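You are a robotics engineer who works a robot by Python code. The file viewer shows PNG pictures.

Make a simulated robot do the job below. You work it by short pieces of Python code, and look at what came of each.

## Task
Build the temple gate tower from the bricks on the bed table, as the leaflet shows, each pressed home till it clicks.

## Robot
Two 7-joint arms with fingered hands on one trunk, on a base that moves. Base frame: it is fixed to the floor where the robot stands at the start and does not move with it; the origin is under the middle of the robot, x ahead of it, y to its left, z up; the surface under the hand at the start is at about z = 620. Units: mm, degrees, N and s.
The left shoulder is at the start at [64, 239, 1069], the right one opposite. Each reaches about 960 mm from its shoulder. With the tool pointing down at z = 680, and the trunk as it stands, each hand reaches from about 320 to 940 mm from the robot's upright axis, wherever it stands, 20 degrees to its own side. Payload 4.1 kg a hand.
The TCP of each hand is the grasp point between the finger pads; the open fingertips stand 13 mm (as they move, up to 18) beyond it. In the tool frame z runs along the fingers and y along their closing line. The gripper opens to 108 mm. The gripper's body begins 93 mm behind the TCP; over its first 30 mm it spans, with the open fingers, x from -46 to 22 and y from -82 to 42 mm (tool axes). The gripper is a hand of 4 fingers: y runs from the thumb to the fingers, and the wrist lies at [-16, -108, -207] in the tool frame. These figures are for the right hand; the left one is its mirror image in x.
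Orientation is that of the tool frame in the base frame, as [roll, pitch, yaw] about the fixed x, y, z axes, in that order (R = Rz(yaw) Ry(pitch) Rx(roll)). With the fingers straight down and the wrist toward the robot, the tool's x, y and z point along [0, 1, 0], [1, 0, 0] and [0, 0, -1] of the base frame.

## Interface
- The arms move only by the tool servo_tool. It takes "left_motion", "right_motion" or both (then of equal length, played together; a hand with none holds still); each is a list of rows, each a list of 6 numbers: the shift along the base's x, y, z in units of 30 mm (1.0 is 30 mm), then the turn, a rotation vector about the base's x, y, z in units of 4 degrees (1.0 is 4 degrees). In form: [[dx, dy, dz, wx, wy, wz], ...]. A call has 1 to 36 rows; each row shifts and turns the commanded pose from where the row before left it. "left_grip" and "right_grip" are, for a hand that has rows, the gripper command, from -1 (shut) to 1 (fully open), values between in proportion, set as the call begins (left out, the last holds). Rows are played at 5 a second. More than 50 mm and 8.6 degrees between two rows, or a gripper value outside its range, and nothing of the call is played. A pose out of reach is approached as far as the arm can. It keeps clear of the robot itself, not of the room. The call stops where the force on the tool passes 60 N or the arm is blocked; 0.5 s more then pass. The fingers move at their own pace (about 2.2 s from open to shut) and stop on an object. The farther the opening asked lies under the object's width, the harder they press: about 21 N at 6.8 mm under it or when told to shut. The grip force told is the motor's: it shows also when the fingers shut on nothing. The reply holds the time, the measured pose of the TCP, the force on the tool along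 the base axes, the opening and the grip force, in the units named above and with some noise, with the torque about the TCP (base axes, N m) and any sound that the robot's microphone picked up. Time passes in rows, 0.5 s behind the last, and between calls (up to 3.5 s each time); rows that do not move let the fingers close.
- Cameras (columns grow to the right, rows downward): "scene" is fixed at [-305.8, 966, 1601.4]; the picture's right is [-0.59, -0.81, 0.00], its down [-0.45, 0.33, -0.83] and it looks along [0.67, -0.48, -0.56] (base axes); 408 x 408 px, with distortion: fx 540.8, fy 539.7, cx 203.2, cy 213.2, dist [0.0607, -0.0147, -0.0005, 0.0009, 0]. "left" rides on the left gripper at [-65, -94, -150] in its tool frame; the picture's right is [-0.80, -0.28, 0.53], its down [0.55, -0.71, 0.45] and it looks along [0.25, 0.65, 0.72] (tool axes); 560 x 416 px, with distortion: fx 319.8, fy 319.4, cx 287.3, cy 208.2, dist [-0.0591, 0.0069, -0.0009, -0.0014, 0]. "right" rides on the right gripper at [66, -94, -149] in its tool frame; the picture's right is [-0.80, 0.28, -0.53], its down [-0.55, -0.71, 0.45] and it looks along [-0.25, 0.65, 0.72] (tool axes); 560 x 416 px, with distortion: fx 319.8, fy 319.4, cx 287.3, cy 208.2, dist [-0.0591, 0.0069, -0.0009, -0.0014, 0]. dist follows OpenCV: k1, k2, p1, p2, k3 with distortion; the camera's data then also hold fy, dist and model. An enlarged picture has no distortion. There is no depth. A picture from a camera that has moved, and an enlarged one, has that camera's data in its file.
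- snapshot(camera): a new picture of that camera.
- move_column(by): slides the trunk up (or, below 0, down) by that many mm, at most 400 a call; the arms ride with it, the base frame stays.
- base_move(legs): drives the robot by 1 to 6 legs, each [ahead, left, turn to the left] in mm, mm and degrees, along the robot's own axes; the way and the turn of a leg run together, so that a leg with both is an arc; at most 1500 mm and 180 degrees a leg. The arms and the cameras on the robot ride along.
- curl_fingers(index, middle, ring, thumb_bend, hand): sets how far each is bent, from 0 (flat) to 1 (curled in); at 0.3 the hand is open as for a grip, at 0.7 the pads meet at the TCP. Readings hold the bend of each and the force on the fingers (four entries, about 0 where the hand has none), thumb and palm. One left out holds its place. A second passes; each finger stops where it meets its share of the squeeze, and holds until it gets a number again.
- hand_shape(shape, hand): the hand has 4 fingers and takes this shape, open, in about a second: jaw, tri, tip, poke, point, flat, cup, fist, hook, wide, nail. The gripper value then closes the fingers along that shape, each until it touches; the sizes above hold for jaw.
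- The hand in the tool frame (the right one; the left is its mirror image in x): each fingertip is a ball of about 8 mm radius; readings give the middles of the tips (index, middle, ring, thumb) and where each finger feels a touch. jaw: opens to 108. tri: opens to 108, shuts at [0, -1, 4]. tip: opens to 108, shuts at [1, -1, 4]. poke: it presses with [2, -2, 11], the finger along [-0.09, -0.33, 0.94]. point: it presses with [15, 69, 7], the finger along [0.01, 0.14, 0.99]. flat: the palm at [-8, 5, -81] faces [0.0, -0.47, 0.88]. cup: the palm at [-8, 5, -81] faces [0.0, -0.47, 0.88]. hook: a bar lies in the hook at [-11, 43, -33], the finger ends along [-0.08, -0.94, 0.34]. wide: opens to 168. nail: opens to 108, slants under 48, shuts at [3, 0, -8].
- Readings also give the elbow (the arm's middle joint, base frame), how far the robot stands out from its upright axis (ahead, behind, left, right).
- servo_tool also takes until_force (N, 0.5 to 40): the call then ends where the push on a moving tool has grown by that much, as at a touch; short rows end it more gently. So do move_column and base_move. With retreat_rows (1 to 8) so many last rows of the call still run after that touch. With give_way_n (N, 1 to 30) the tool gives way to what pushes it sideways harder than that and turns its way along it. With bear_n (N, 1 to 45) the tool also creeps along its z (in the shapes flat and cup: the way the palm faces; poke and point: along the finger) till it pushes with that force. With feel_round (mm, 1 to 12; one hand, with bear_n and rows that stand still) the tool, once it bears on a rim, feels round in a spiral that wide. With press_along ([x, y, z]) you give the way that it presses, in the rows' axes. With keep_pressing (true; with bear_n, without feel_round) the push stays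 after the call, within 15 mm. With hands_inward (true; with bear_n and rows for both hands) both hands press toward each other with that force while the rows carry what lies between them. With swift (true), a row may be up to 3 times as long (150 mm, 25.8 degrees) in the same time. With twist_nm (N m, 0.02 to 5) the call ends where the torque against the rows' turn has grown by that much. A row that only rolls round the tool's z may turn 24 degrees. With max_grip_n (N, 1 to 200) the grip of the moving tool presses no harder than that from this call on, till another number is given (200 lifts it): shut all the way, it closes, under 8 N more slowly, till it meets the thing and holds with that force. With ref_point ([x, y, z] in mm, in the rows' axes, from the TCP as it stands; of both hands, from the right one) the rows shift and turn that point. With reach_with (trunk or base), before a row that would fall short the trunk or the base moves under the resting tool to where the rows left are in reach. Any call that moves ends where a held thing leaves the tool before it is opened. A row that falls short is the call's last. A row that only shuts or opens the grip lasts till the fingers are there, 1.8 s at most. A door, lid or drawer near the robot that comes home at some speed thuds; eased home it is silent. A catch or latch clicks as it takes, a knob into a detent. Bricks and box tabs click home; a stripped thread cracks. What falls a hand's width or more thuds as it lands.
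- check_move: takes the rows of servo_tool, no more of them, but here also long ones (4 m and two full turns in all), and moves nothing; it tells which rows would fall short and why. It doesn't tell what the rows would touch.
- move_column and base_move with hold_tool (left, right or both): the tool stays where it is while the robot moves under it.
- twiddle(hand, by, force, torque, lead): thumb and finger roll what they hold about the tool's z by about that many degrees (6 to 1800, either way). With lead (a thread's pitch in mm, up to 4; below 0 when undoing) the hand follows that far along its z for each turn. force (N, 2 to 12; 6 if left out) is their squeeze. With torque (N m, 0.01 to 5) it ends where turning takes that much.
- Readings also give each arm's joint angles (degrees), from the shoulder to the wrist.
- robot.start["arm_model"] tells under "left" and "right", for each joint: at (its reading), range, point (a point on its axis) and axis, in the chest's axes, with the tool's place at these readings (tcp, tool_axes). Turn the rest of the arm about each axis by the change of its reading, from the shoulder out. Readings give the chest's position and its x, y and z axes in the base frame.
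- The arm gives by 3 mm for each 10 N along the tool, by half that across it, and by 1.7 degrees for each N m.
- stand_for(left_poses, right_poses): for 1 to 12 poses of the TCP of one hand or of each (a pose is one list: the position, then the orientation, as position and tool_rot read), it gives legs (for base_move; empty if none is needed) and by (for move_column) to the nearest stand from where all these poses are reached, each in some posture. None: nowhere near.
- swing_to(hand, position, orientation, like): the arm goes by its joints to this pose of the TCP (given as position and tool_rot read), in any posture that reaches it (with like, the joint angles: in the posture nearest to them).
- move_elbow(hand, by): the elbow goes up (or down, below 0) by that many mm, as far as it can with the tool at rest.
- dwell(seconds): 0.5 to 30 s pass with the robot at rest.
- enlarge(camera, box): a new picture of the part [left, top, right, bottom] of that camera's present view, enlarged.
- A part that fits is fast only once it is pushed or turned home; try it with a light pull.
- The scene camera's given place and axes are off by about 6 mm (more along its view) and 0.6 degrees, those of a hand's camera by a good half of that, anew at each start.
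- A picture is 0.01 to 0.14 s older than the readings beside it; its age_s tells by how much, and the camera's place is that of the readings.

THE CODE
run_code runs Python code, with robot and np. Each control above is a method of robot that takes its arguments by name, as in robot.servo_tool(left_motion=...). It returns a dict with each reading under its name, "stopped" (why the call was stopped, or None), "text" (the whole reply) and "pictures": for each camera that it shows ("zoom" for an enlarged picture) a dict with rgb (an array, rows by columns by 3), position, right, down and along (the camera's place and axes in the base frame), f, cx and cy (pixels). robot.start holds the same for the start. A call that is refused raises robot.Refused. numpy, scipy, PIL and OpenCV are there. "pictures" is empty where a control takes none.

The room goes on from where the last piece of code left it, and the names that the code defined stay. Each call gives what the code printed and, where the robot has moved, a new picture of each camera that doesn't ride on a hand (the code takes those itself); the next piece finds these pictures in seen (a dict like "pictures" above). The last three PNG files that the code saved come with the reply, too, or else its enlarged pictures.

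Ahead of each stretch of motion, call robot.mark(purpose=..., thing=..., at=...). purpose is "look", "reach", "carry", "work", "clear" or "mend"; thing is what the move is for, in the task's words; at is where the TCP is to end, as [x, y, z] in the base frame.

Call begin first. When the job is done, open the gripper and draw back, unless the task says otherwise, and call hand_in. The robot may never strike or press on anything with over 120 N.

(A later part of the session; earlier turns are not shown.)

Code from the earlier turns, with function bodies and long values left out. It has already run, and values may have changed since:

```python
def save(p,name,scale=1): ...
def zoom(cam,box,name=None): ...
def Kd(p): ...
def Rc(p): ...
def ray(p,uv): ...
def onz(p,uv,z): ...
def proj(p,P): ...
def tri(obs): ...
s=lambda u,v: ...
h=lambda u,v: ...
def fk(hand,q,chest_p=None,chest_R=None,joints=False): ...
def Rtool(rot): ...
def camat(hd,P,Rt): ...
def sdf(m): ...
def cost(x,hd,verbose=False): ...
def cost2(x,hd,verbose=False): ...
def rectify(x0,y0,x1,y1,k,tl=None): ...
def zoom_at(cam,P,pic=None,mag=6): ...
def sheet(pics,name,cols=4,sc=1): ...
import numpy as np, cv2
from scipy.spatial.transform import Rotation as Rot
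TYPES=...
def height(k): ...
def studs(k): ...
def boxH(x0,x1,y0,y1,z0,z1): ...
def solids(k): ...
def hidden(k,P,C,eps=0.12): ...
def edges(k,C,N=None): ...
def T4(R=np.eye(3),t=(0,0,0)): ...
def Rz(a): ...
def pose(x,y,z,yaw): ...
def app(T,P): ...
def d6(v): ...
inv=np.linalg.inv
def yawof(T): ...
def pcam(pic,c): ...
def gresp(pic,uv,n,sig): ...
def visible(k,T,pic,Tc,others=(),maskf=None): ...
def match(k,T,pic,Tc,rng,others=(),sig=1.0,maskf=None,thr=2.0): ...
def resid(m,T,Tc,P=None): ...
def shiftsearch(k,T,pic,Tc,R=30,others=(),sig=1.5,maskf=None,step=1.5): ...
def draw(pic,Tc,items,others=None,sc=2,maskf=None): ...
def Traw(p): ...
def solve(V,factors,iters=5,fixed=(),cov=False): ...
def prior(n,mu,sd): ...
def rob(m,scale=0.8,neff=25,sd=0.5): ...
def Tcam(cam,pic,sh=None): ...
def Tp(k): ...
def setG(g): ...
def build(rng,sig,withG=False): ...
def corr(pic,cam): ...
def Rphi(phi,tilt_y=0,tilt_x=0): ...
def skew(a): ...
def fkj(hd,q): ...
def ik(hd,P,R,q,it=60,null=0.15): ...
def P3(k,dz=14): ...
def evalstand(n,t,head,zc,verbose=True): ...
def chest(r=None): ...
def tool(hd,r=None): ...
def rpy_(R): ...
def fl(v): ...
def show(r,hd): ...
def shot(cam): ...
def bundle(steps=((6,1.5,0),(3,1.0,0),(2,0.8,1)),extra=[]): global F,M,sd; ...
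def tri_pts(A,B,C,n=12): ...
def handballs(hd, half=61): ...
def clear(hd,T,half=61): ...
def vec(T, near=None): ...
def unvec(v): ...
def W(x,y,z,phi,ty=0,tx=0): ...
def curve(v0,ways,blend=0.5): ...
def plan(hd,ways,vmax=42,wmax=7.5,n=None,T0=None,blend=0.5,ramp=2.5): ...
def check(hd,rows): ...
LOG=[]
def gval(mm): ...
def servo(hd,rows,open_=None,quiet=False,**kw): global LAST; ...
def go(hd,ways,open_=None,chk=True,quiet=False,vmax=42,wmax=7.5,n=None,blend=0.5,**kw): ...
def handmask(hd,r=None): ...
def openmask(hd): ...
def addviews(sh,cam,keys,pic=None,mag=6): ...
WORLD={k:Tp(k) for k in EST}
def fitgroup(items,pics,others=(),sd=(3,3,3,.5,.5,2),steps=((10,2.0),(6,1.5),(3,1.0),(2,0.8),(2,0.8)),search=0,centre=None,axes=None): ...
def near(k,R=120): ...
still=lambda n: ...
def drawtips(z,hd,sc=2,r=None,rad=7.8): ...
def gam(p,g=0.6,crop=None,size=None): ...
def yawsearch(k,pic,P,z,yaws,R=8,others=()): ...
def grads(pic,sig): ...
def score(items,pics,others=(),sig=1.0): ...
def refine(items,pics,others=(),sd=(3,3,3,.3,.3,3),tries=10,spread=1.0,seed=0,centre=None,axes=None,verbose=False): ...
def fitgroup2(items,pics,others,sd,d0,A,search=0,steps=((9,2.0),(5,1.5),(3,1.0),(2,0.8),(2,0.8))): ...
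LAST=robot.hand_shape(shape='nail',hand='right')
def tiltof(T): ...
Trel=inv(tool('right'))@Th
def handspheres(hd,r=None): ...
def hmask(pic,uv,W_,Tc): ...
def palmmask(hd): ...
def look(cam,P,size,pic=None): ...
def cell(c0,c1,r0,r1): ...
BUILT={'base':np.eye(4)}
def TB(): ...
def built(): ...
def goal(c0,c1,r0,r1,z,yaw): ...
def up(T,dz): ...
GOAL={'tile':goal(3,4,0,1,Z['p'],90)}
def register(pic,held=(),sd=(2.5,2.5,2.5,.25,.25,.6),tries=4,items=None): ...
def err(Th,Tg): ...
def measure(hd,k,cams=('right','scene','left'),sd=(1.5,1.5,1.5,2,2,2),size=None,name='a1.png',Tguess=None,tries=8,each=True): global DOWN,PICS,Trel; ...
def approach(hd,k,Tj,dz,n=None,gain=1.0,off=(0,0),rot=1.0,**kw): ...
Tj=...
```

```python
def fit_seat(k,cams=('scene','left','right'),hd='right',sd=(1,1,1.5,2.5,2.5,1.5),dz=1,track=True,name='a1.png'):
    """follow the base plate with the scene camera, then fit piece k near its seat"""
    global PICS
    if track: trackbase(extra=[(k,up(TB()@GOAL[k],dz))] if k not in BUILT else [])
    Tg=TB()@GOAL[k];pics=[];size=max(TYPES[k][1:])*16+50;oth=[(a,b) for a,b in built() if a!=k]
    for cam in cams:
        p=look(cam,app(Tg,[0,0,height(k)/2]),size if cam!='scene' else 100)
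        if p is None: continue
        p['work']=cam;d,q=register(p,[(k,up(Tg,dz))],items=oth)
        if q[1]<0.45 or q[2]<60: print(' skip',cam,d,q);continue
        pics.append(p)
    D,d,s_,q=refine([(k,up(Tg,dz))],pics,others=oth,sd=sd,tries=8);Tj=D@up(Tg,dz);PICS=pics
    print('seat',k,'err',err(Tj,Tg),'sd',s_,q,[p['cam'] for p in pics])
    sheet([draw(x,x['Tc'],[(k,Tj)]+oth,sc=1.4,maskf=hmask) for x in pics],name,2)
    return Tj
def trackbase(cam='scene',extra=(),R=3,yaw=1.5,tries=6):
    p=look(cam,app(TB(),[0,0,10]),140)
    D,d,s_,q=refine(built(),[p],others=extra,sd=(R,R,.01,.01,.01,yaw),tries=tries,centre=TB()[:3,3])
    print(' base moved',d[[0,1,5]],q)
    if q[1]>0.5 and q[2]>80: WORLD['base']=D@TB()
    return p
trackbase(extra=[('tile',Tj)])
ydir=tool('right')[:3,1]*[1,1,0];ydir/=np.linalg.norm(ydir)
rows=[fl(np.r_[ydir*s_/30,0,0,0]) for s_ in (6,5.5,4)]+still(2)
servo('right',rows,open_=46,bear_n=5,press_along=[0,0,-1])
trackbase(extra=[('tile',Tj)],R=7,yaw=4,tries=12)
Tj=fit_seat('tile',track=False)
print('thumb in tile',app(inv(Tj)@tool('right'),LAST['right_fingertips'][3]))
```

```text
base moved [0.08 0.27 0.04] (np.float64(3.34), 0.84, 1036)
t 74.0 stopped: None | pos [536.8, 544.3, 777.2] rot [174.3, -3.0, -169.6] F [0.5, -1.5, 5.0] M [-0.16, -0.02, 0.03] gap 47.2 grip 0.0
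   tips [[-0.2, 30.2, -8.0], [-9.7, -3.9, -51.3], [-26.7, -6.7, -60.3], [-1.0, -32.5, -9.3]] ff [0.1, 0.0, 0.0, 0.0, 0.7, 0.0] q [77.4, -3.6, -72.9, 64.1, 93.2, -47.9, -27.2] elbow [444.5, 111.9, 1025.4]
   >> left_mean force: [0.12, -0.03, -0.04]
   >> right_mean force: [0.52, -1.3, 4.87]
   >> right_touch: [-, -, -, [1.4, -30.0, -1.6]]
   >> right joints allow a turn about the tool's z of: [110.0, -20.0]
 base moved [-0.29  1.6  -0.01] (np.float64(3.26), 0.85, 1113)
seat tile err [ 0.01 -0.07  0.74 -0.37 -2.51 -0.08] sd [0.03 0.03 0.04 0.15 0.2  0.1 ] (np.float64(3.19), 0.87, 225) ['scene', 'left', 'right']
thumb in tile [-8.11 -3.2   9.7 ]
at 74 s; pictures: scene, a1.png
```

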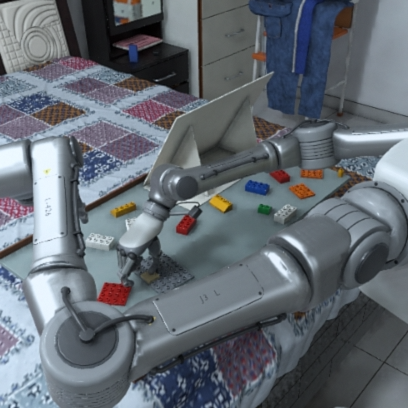

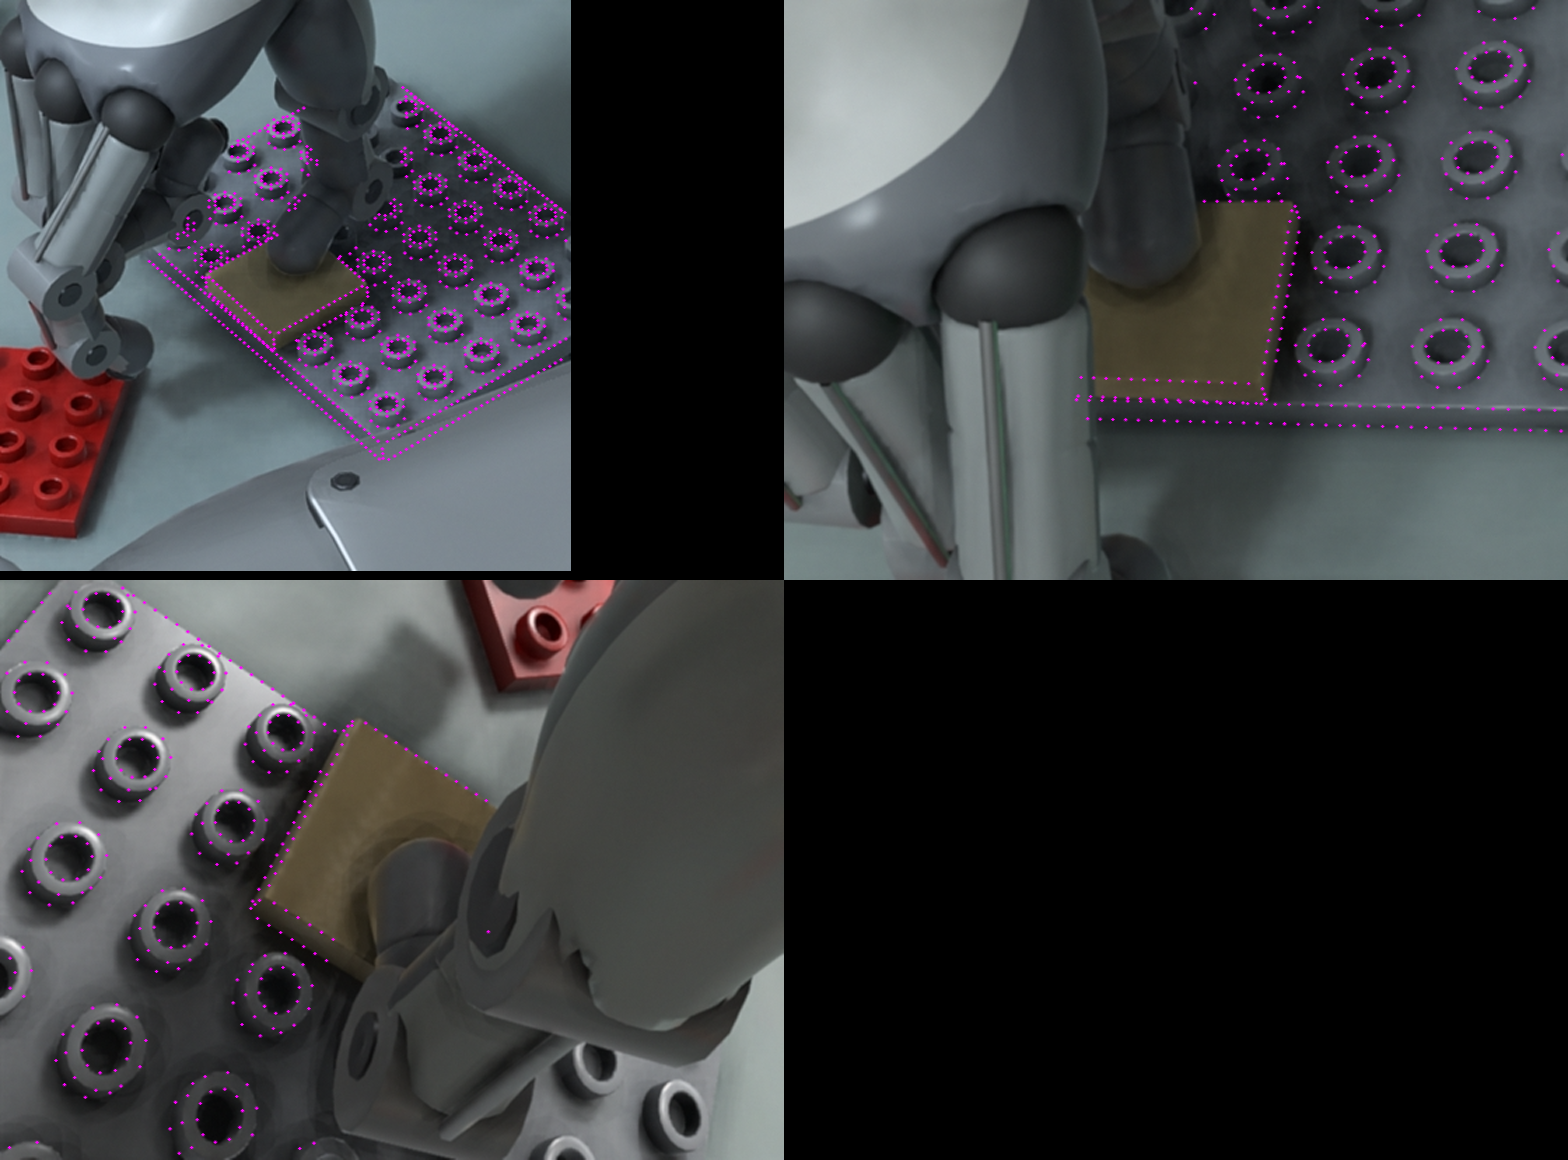

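```python
rows=[fl(np.r_[ydir*s_/30,0,0,dz_/30*0+0]) for s_,dz_ in ((6,0),(5,0),(3,0))]
for r_,dz_ in zip(rows,(2.5,2.0,1.0)): r_[2]=dz_/30
servo('right',rows+still(3),open_=70,bear_n=6,press_along=[0,0,-1])
trackbase(extra=[('tile',Tj)],R=7,yaw=4,tries=12)
Tj=fit_seat('tile',track=False,dz=0.5)
print('thumb in tile',app(inv(Tj)@tool('right'),LAST['right_fingertips'][3]))
z=look('right',app(tool('right'),LAST['right_fingertips'][3]),50);zs_=look('scene',app(tool('right'),LAST['right_fingertips'][3]),60)
sheet([gam(z,size=(840,621)),gam(zs_,crop=80,size=(621,621))],'a2.png',2)
```

```text
t 75.7 stopped: None | pos [533.9, 557.7, 787.5] rot [174.3, -3.4, -169.5] F [-0.2, -0.7, 9.1] M [-0.29, -0.05, 0.02] gap 69.7 grip 0.1
   tips [[0.5, 43.2, 4.2], [-9.7, -3.9, -51.3], [-26.7, -6.7, -60.3], [-4.5, -41.2, 1.3]] ff [0.1, 0.0, 0.0, 0.0, 0.0, 0.0] q [78.9, -5.7, -71.8, 61.6, 93.5, -48.9, -27.0] elbow [440.0, 125.2, 1033.2]
   >> left_mean force: [0.48, 0.05, -0.29]
   >> right_mean force: [-1.05, -0.3, 9.12]
   >> right joints allow a turn about the tool's z of: [100.0, -20.0]
 base moved [ 0.05 -0.04  0.  ] (np.float64(3.37), 0.88, 1235)
seat tile err [-0.04 -0.17  1.6  -5.56 -0.62 -0.09] sd [0.03 0.02 0.03 0.14 0.18 0.08] (np.float64(3.39), 0.95, 250) ['scene', 'left', 'right']
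thumb in tile [-2.32 -4.73  7.47]
at 81 s; pictures: scene, a1.png, a2.png
```

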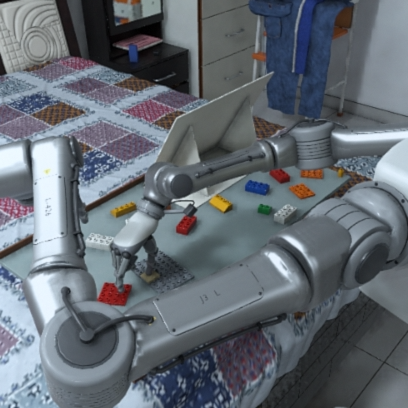

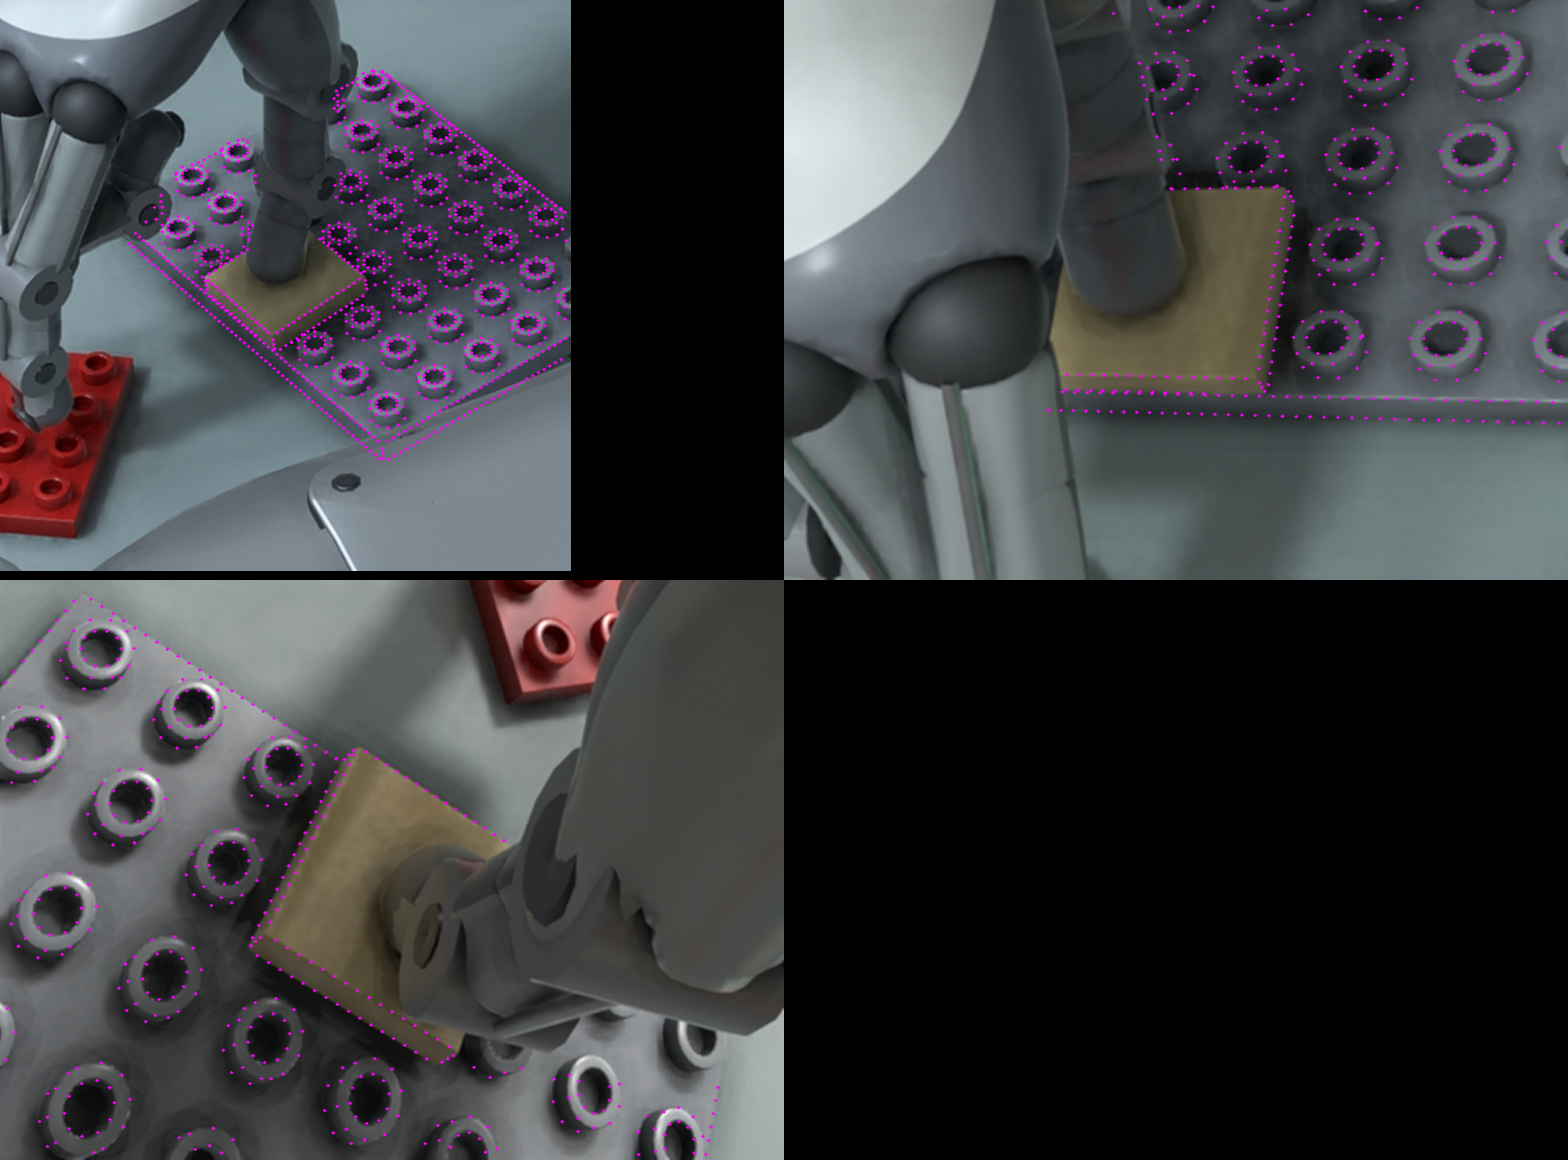

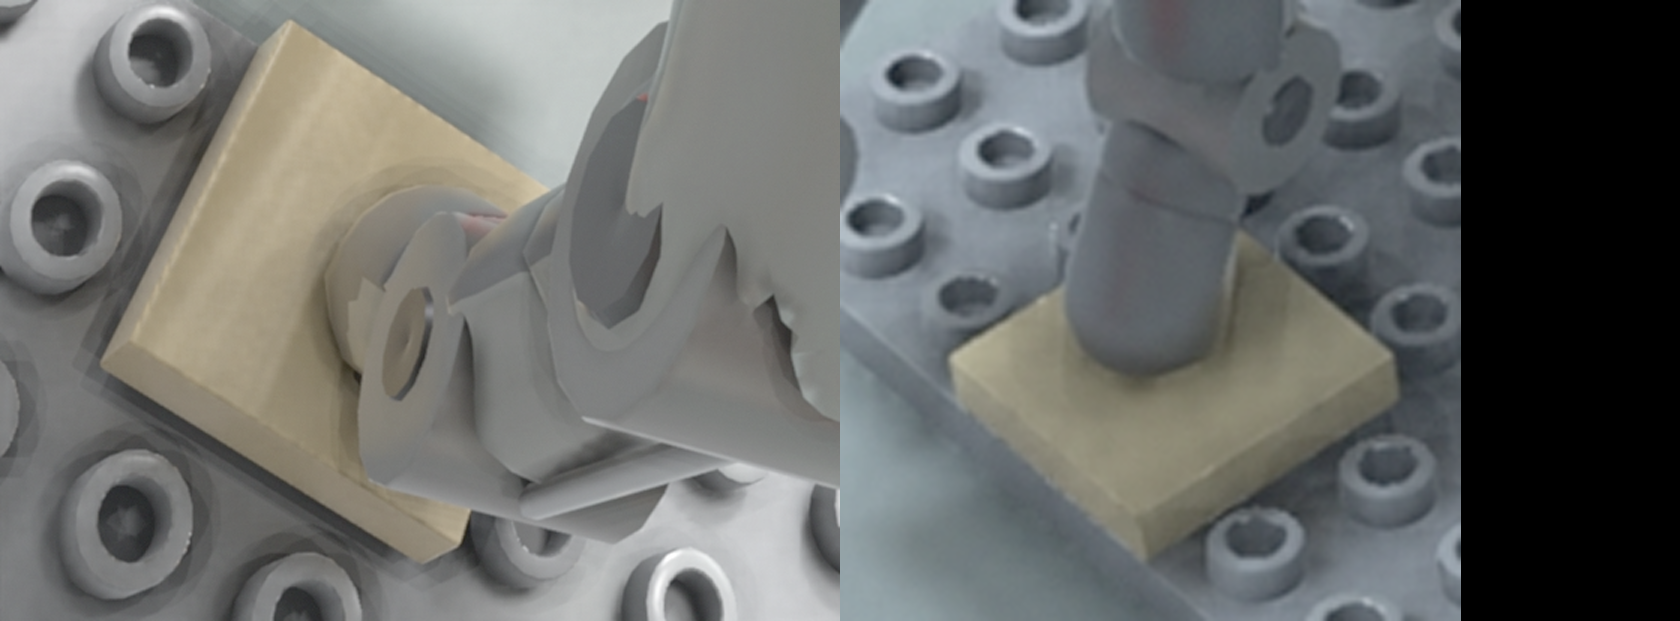

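```python
LAST=robot.dwell(seconds=0.5);show(LAST,'right')
Tj=fit_seat('tile',track=False,dz=1)
print('thumb in tile',app(inv(Tj)@tool('right'),LAST['right_fingertips'][3]))
z=look('right',app(tool('right'),LAST['right_fingertips'][3]),40);zs_=look('scene',app(tool('right'),LAST['right_fingertips'][3]),60);z3=look('left',app(tool('right'),LAST['right_fingertips'][3]),40)
sheet([gam(z,size=(840,621)),gam(zs_,crop=80,size=(621,621)),gam(z3,crop=150,size=(621,621))],'a1.png',2)
for l in LOG[-12:]: print(l['t'],l['right_finger forces'],l.get('right_touch'),l['right_ft_force'],[k for k in l if 'sound' in k or 'heard' in k])
```

```text
t 85.2 stopped: None | pos [533.9, 557.6, 787.6] rot [174.3, -3.4, -169.5] F [-1.3, -0.3, 9.1] M [-0.33, -0.1, 0.02] gap 69.7 grip 0.1
   tips [[0.5, 43.2, 4.2], [-9.7, -3.9, -51.3], [-26.7, -6.7, -60.3], [-4.5, -41.2, 1.3]] ff [0.0, 0.0, 0.0, 0.0, 0.0, 0.0] q [78.9, -5.6, -71.7, 61.6, 93.6, -48.9, -27.1] elbow [440.0, 125.2, 1033.2]
   >> left_mean force: [0.06, 0.07, -0.25]
   >> right_mean force: [0.1, -0.06, 6.97]
seat tile err [-0.05 -0.15  1.63 -5.62 -0.64 -0.07] sd [0.03 0.02 0.04 0.14 0.18 0.09] (np.float64(3.38), 0.94, 250) ['scene', 'left', 'right']
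thumb in tile [-2.45 -4.73  7.53]
55.9 [0.0, 0.0, 0.0, 0.1, 0.1, 0.0] None [-0.2, -0.5, 0.4] []
58.9 [0.0, 0.0, 0.1, 0.0, 0.0, 0.1] None [1.4, 0.2, 0.2] []
60.3 [0.0, 0.1, 0.1, 0.0, 0.0, 0.1] None [0.3, 0.6, -1.2] []
61.7 [0.1, 0.0, 0.0, 0.0, 0.0, 0.0] None [0.6, 0.4, 2.6] []
63.2 [0.1, 0.0, 0.0, 0.1, 0.0, 0.1] None [0.1, 0.8, 1.5] []
64.6 [0.1, 0.0, 0.0, 0.0, 0.5, 0.0] [None, None, None, [0.0, -18.3, -0.7]] [-0.2, 0.2, 0.2] []
68.2 [0.1, 0.1, 0.0, 0.0, 0.3, 0.0] [None, None, None, [-0.8, -17.1, -1.5]] [0.1, -0.1, 0.6] []
69.5 [0.1, 0.0, 0.1, 0.0, 0.3, 0.0] None [-0.3, 0.1, -0.5] []
70.8 [0.1, 0.0, 0.1, 0.1, 4.8, 0.0] [None, None, None, [1.2, -17.3, -2.1]] [0.3, -0.1, 1.7] []
72.7 [0.1, 0.1, 0.0, 0.0, 6.3, 0.0] [None, None, None, [6.3, -12.1, -0.1]] [-0.9, -2.0, 6.7] []
74.0 [0.1, 0.0, 0.0, 0.0, 0.7, 0.0] [None, None, None, [1.4, -30.0, -1.6]] [0.5, -1.5, 5.0] []
75.7 [0.1, 0.0, 0.0, 0.0, 0.0, 0.0] None [-0.2, -0.7, 9.1] []
at 90 s; pictures: scene, a1.png
```

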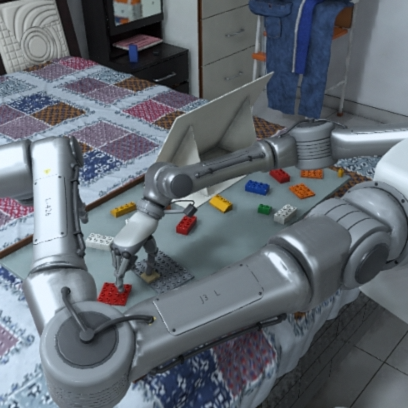

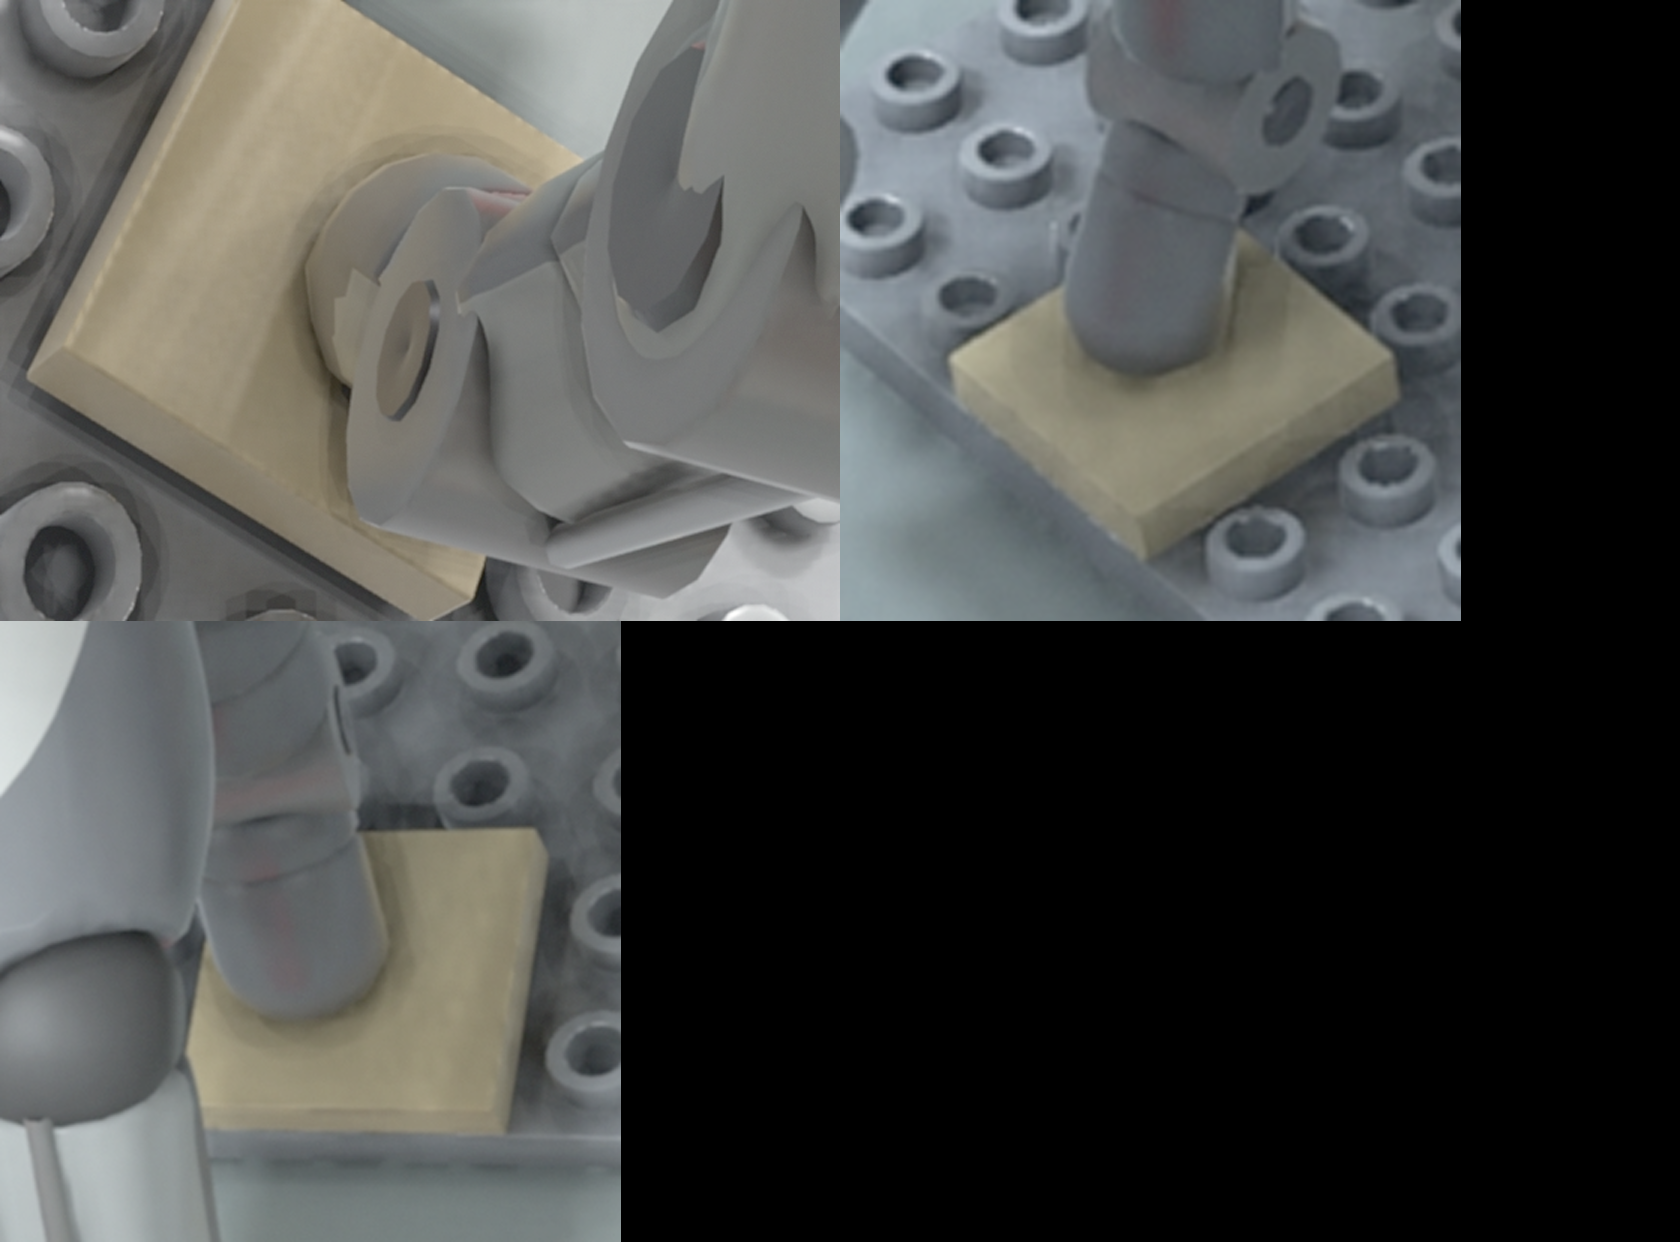

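```python
robot.mark(purpose='mend',thing='tan tile',at=fl(np.array(LAST['right_position'])+[1,-11,1]))
vdir=TB()[:3,1];udir=TB()[:3,0]
rows=[fl(np.r_[0,0,2.6/30,0,0,0])]+[fl(np.r_[(-vdir*2.2-udir*0.6)/30,0,0,0])]*5
servo('right',rows)
trackbase(extra=[('tile',Tj)],R=8,yaw=4,tries=14)
Tj=fit_seat('tile',track=False,dz=1,sd=(1,1,1.5,4,3,1.5))
print('thumb in tile',app(inv(Tj)@tool('right'),LAST['right_fingertips'][3]))
z=look('right',app(tool('right'),LAST['right_fingertips'][3]),50);zs_=look('scene',app(tool('right'),LAST['right_fingertips'][3]),60);z3=look('left',app(tool('right'),LAST['right_fingertips'][3]),40)
sheet([gam(z,size=(840,621)),gam(zs_,crop=80,size=(621,621)),gam(z3,crop=150,size=(621,621))],'a1.png',2)
```

```text
t 91.3 stopped: None | pos [532.9, 549.1, 790.2] rot [174.1, -3.4, -169.6] F [0.0, 1.9, 5.8] M [-0.15, -0.01, -0.01] gap 70.3 grip 0.1
   tips [[0.5, 43.2, 4.2], [-9.7, -3.9, -51.3], [-26.7, -6.7, -60.3], [-4.3, -39.0, 1.9]] ff [0.0, 0.0, 0.0, 0.0, 22.6, 0.0] q [85.1, -2.0, -81.3, 65.2, 104.6, -41.0, -26.9] elbow [453.3, 118.2, 1068.3]
   >> right_touch: [-, -, -, [-3.5, -40.6, 5.9]]
   >> right joints allow a turn about the tool's z of: [10.0, -20.0]
 base moved [-2.69 -5.61 -3.25] (np.float64(3.38), 0.87, 1206)
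seat tile err [-0.02 -0.21  2.26 -7.82 -0.41 -0.05] sd [0.03 0.02 0.04 0.14 0.17 0.08] (np.float64(3.41), 0.92, 260) ['scene', 'left', 'right']
thumb in tile [-3.41 -3.93  8.84]
at 91 s; pictures: scene, a1.png
```

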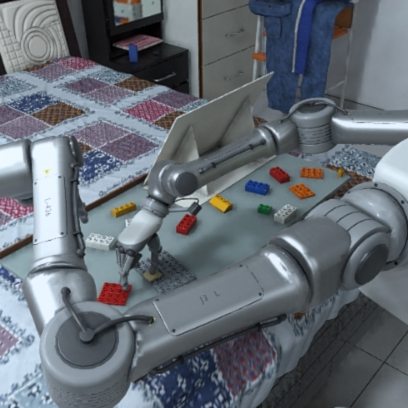

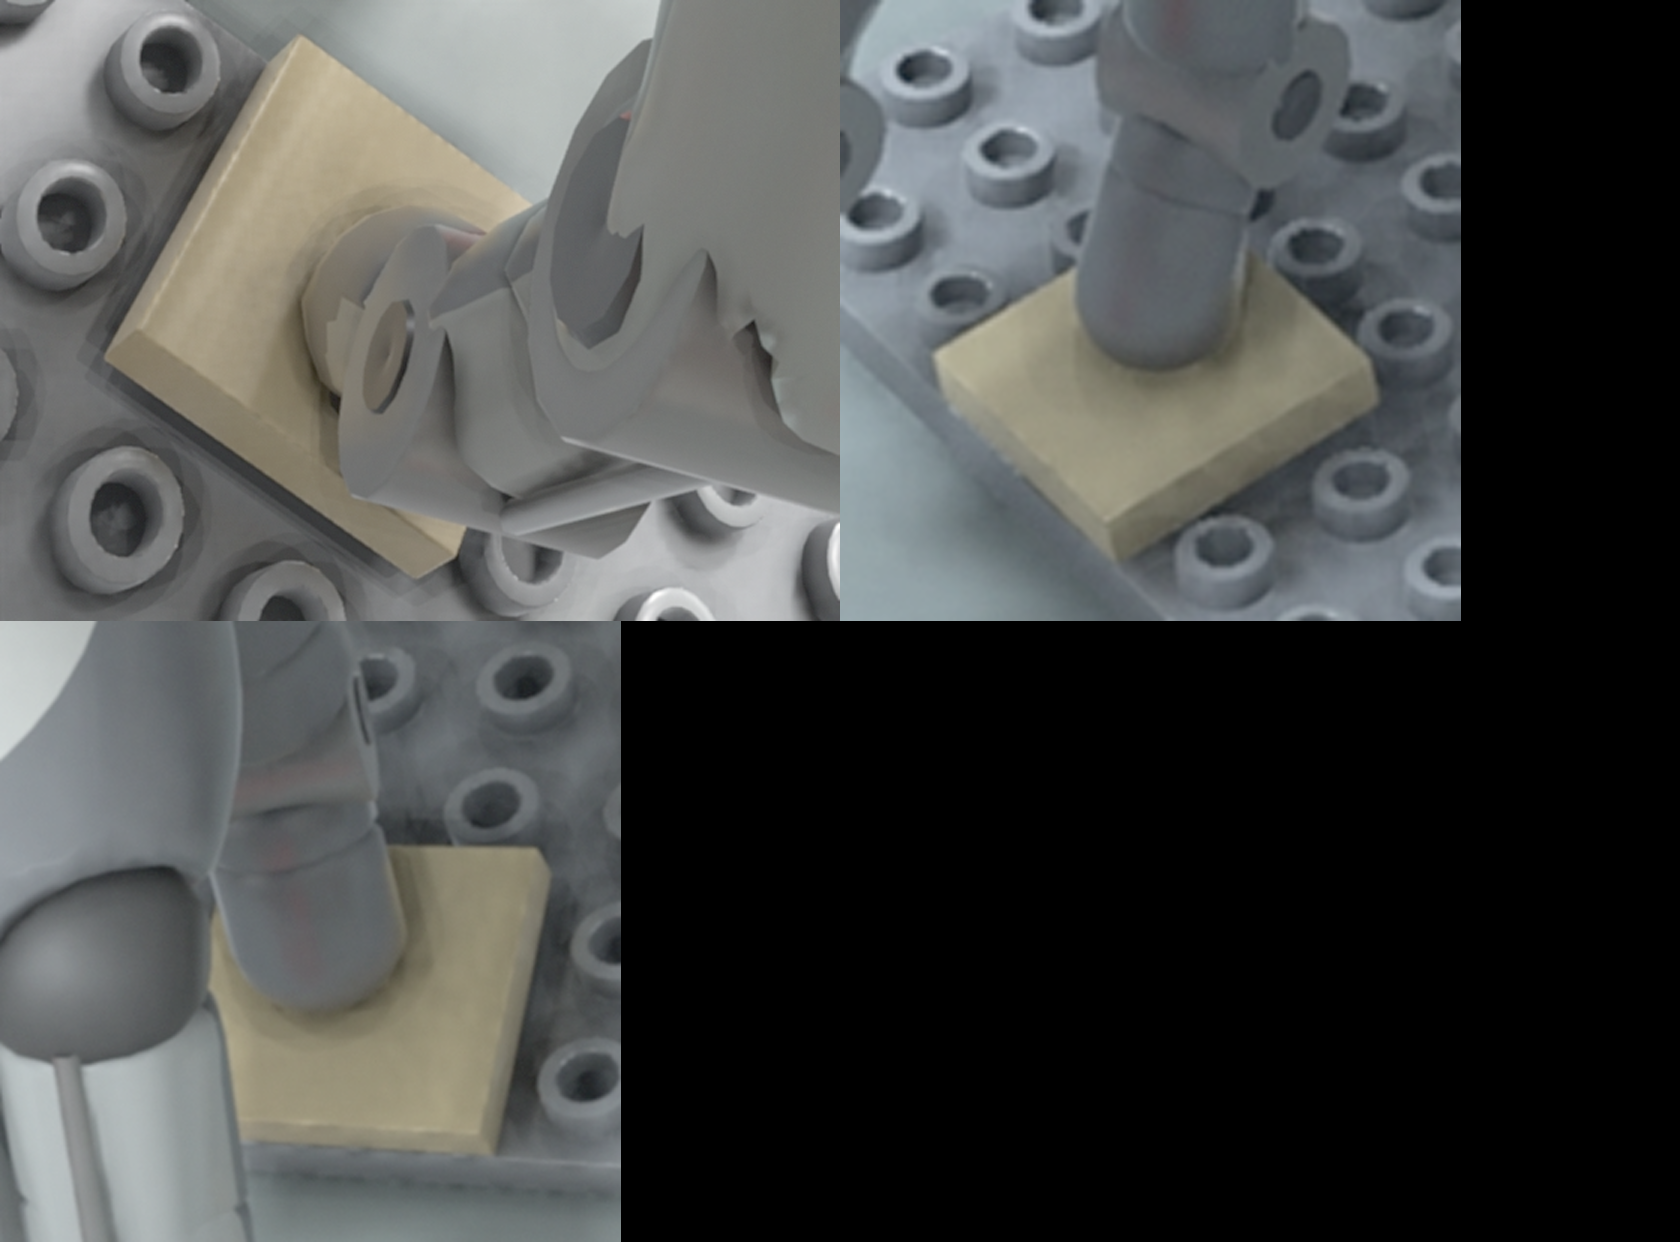

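```python
def thumbw(): return app(tool('right'),LAST['right_fingertips'][3])
P0=thumbw();print(P0)
d=-ydir*2.5+np.array([0,0,-3.0])
servo('right',[fl(np.r_[d/2/30,0,0,0])]*2+still(1),open_=58,max_grip_n=12)
print(thumbw()-P0)
trackbase(extra=[('tile',Tj)],R=5,yaw=3,tries=10)
Tj=fit_seat('tile',track=False,dz=2,sd=(1,1,1.5,5,3,1.5))
print('thumb in tile',app(inv(Tj),thumbw()))
```

```text
[543.75 511.85 784.06]
t 92.4 stopped: None | pos [533.2, 545.5, 785.6] rot [173.9, -3.5, -169.5] F [0.2, 0.8, 2.4] M [-0.1, -0.01, -0.03] gap 57.5 grip 0.1
   tips [[1.1, 31.0, -2.3], [-10.2, -4.8, -53.4], [-27.6, -8.4, -62.2], [-1.9, -28.8, -4.5]] ff [0.0, 0.0, 0.1, 0.1, 10.3, 0.1] q [84.5, -1.7, -81.4, 65.5, 104.5, -40.8, -27.2] elbow [451.9, 112.1, 1064.1]
   >> right_touch: [-, -, -, [2.8, -28.1, 5.7]]
   >> right joints allow a turn about the tool's z of: [10.0, -20.0]
[-3.29  5.39  2.84]
 base moved [-1.81  5.93  1.92] (np.float64(3.23), 0.86, 1192)
seat tile err [-0.05 -0.21  2.28 -7.89 -0.54 -0.07] sd [0.03 0.02 0.04 0.14 0.19 0.09] (np.float64(3.33), 0.9, 235) ['scene', 'left', 'right']
thumb in tile [-4.41 -3.49 11.54]
at 92 s; pictures: scene, a1.png
```

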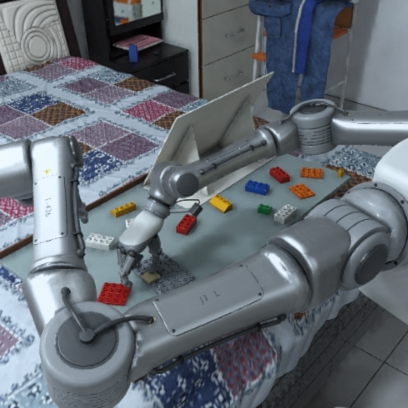

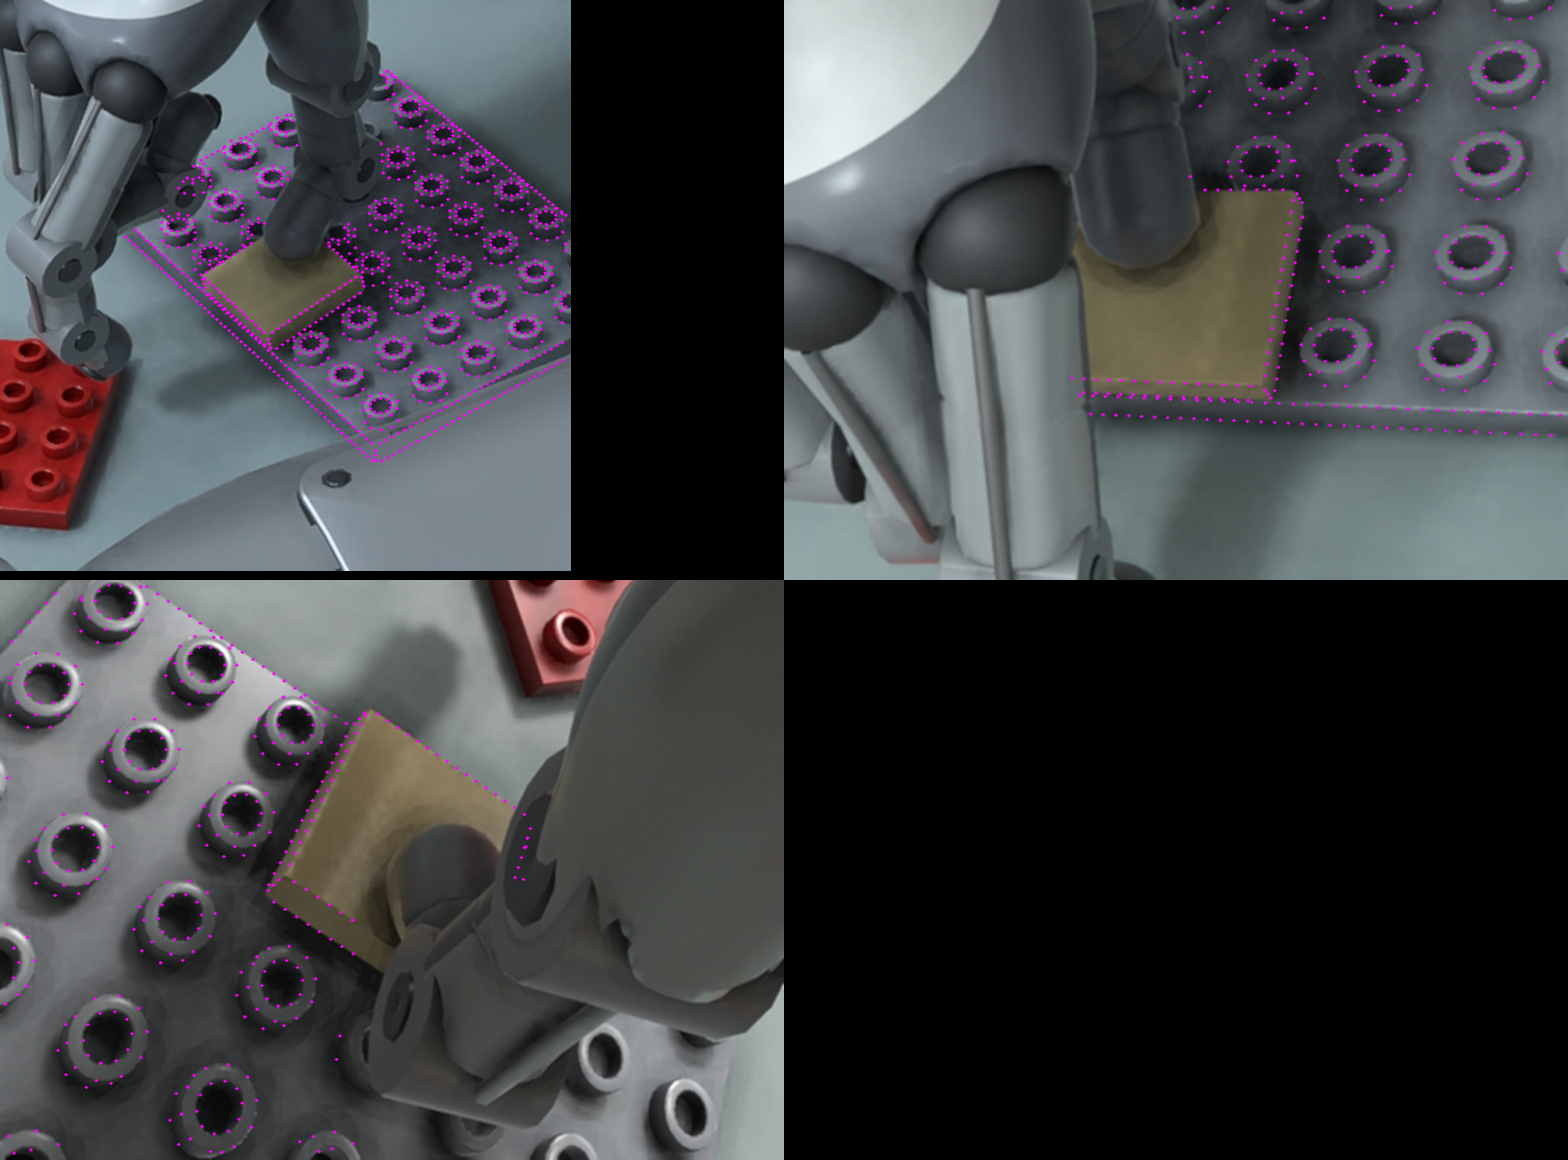

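```python
P0=thumbw()
d=ydir*1.0+np.array([0,0,-7.0])
servo('right',[fl(np.r_[d/2/30,0,0,0])]*2+still(1),open_=44)
print(thumbw()-P0)
trackbase(extra=[('tile',Tj)],R=5,yaw=3,tries=10)
Tj=fit_seat('tile',track=False,dz=1.5,sd=(1,1,1.5,5,3,1.5))
print('thumb in tile',app(inv(Tj),thumbw()))
```

```text
t 93.6 stopped: None | pos [533.3, 546.3, 779.0] rot [174.3, -3.4, -169.5] F [-0.5, -1.6, 3.2] M [-0.09, -0.04, 0.01] gap 42.0 grip 0.1
   tips [[0.5, 24.0, -8.8], [-9.8, -4.1, -53.0], [-26.9, -7.5, -61.3], [-1.5, -29.8, -8.7]] ff [0.0, 0.1, 0.0, 0.0, 2.0, 0.1] q [84.0, -2.2, -81.5, 64.7, 104.2, -40.9, -27.7] elbow [449.8, 113.9, 1061.4]
   >> right_touch: [-, -, -, [-2.1, -30.2, -0.6]]
   >> right joints allow a turn about the tool's z of: [10.0, -20.0]
[ 0.21 -0.61 -2.3 ]
 base moved [ 0.04 -0.23  0.  ] (np.float64(3.27), 0.86, 1160)
seat tile err [-0.15 -0.04  0.65  0.46 -0.61 -0.15] sd [0.03 0.03 0.04 0.15 0.2  0.11] (np.float64(3.26), 0.86, 231) ['scene', 'left', 'right']
thumb in tile [-3.23 -3.75 11.4 ]
at 94 s; pictures: scene, a1.png
```

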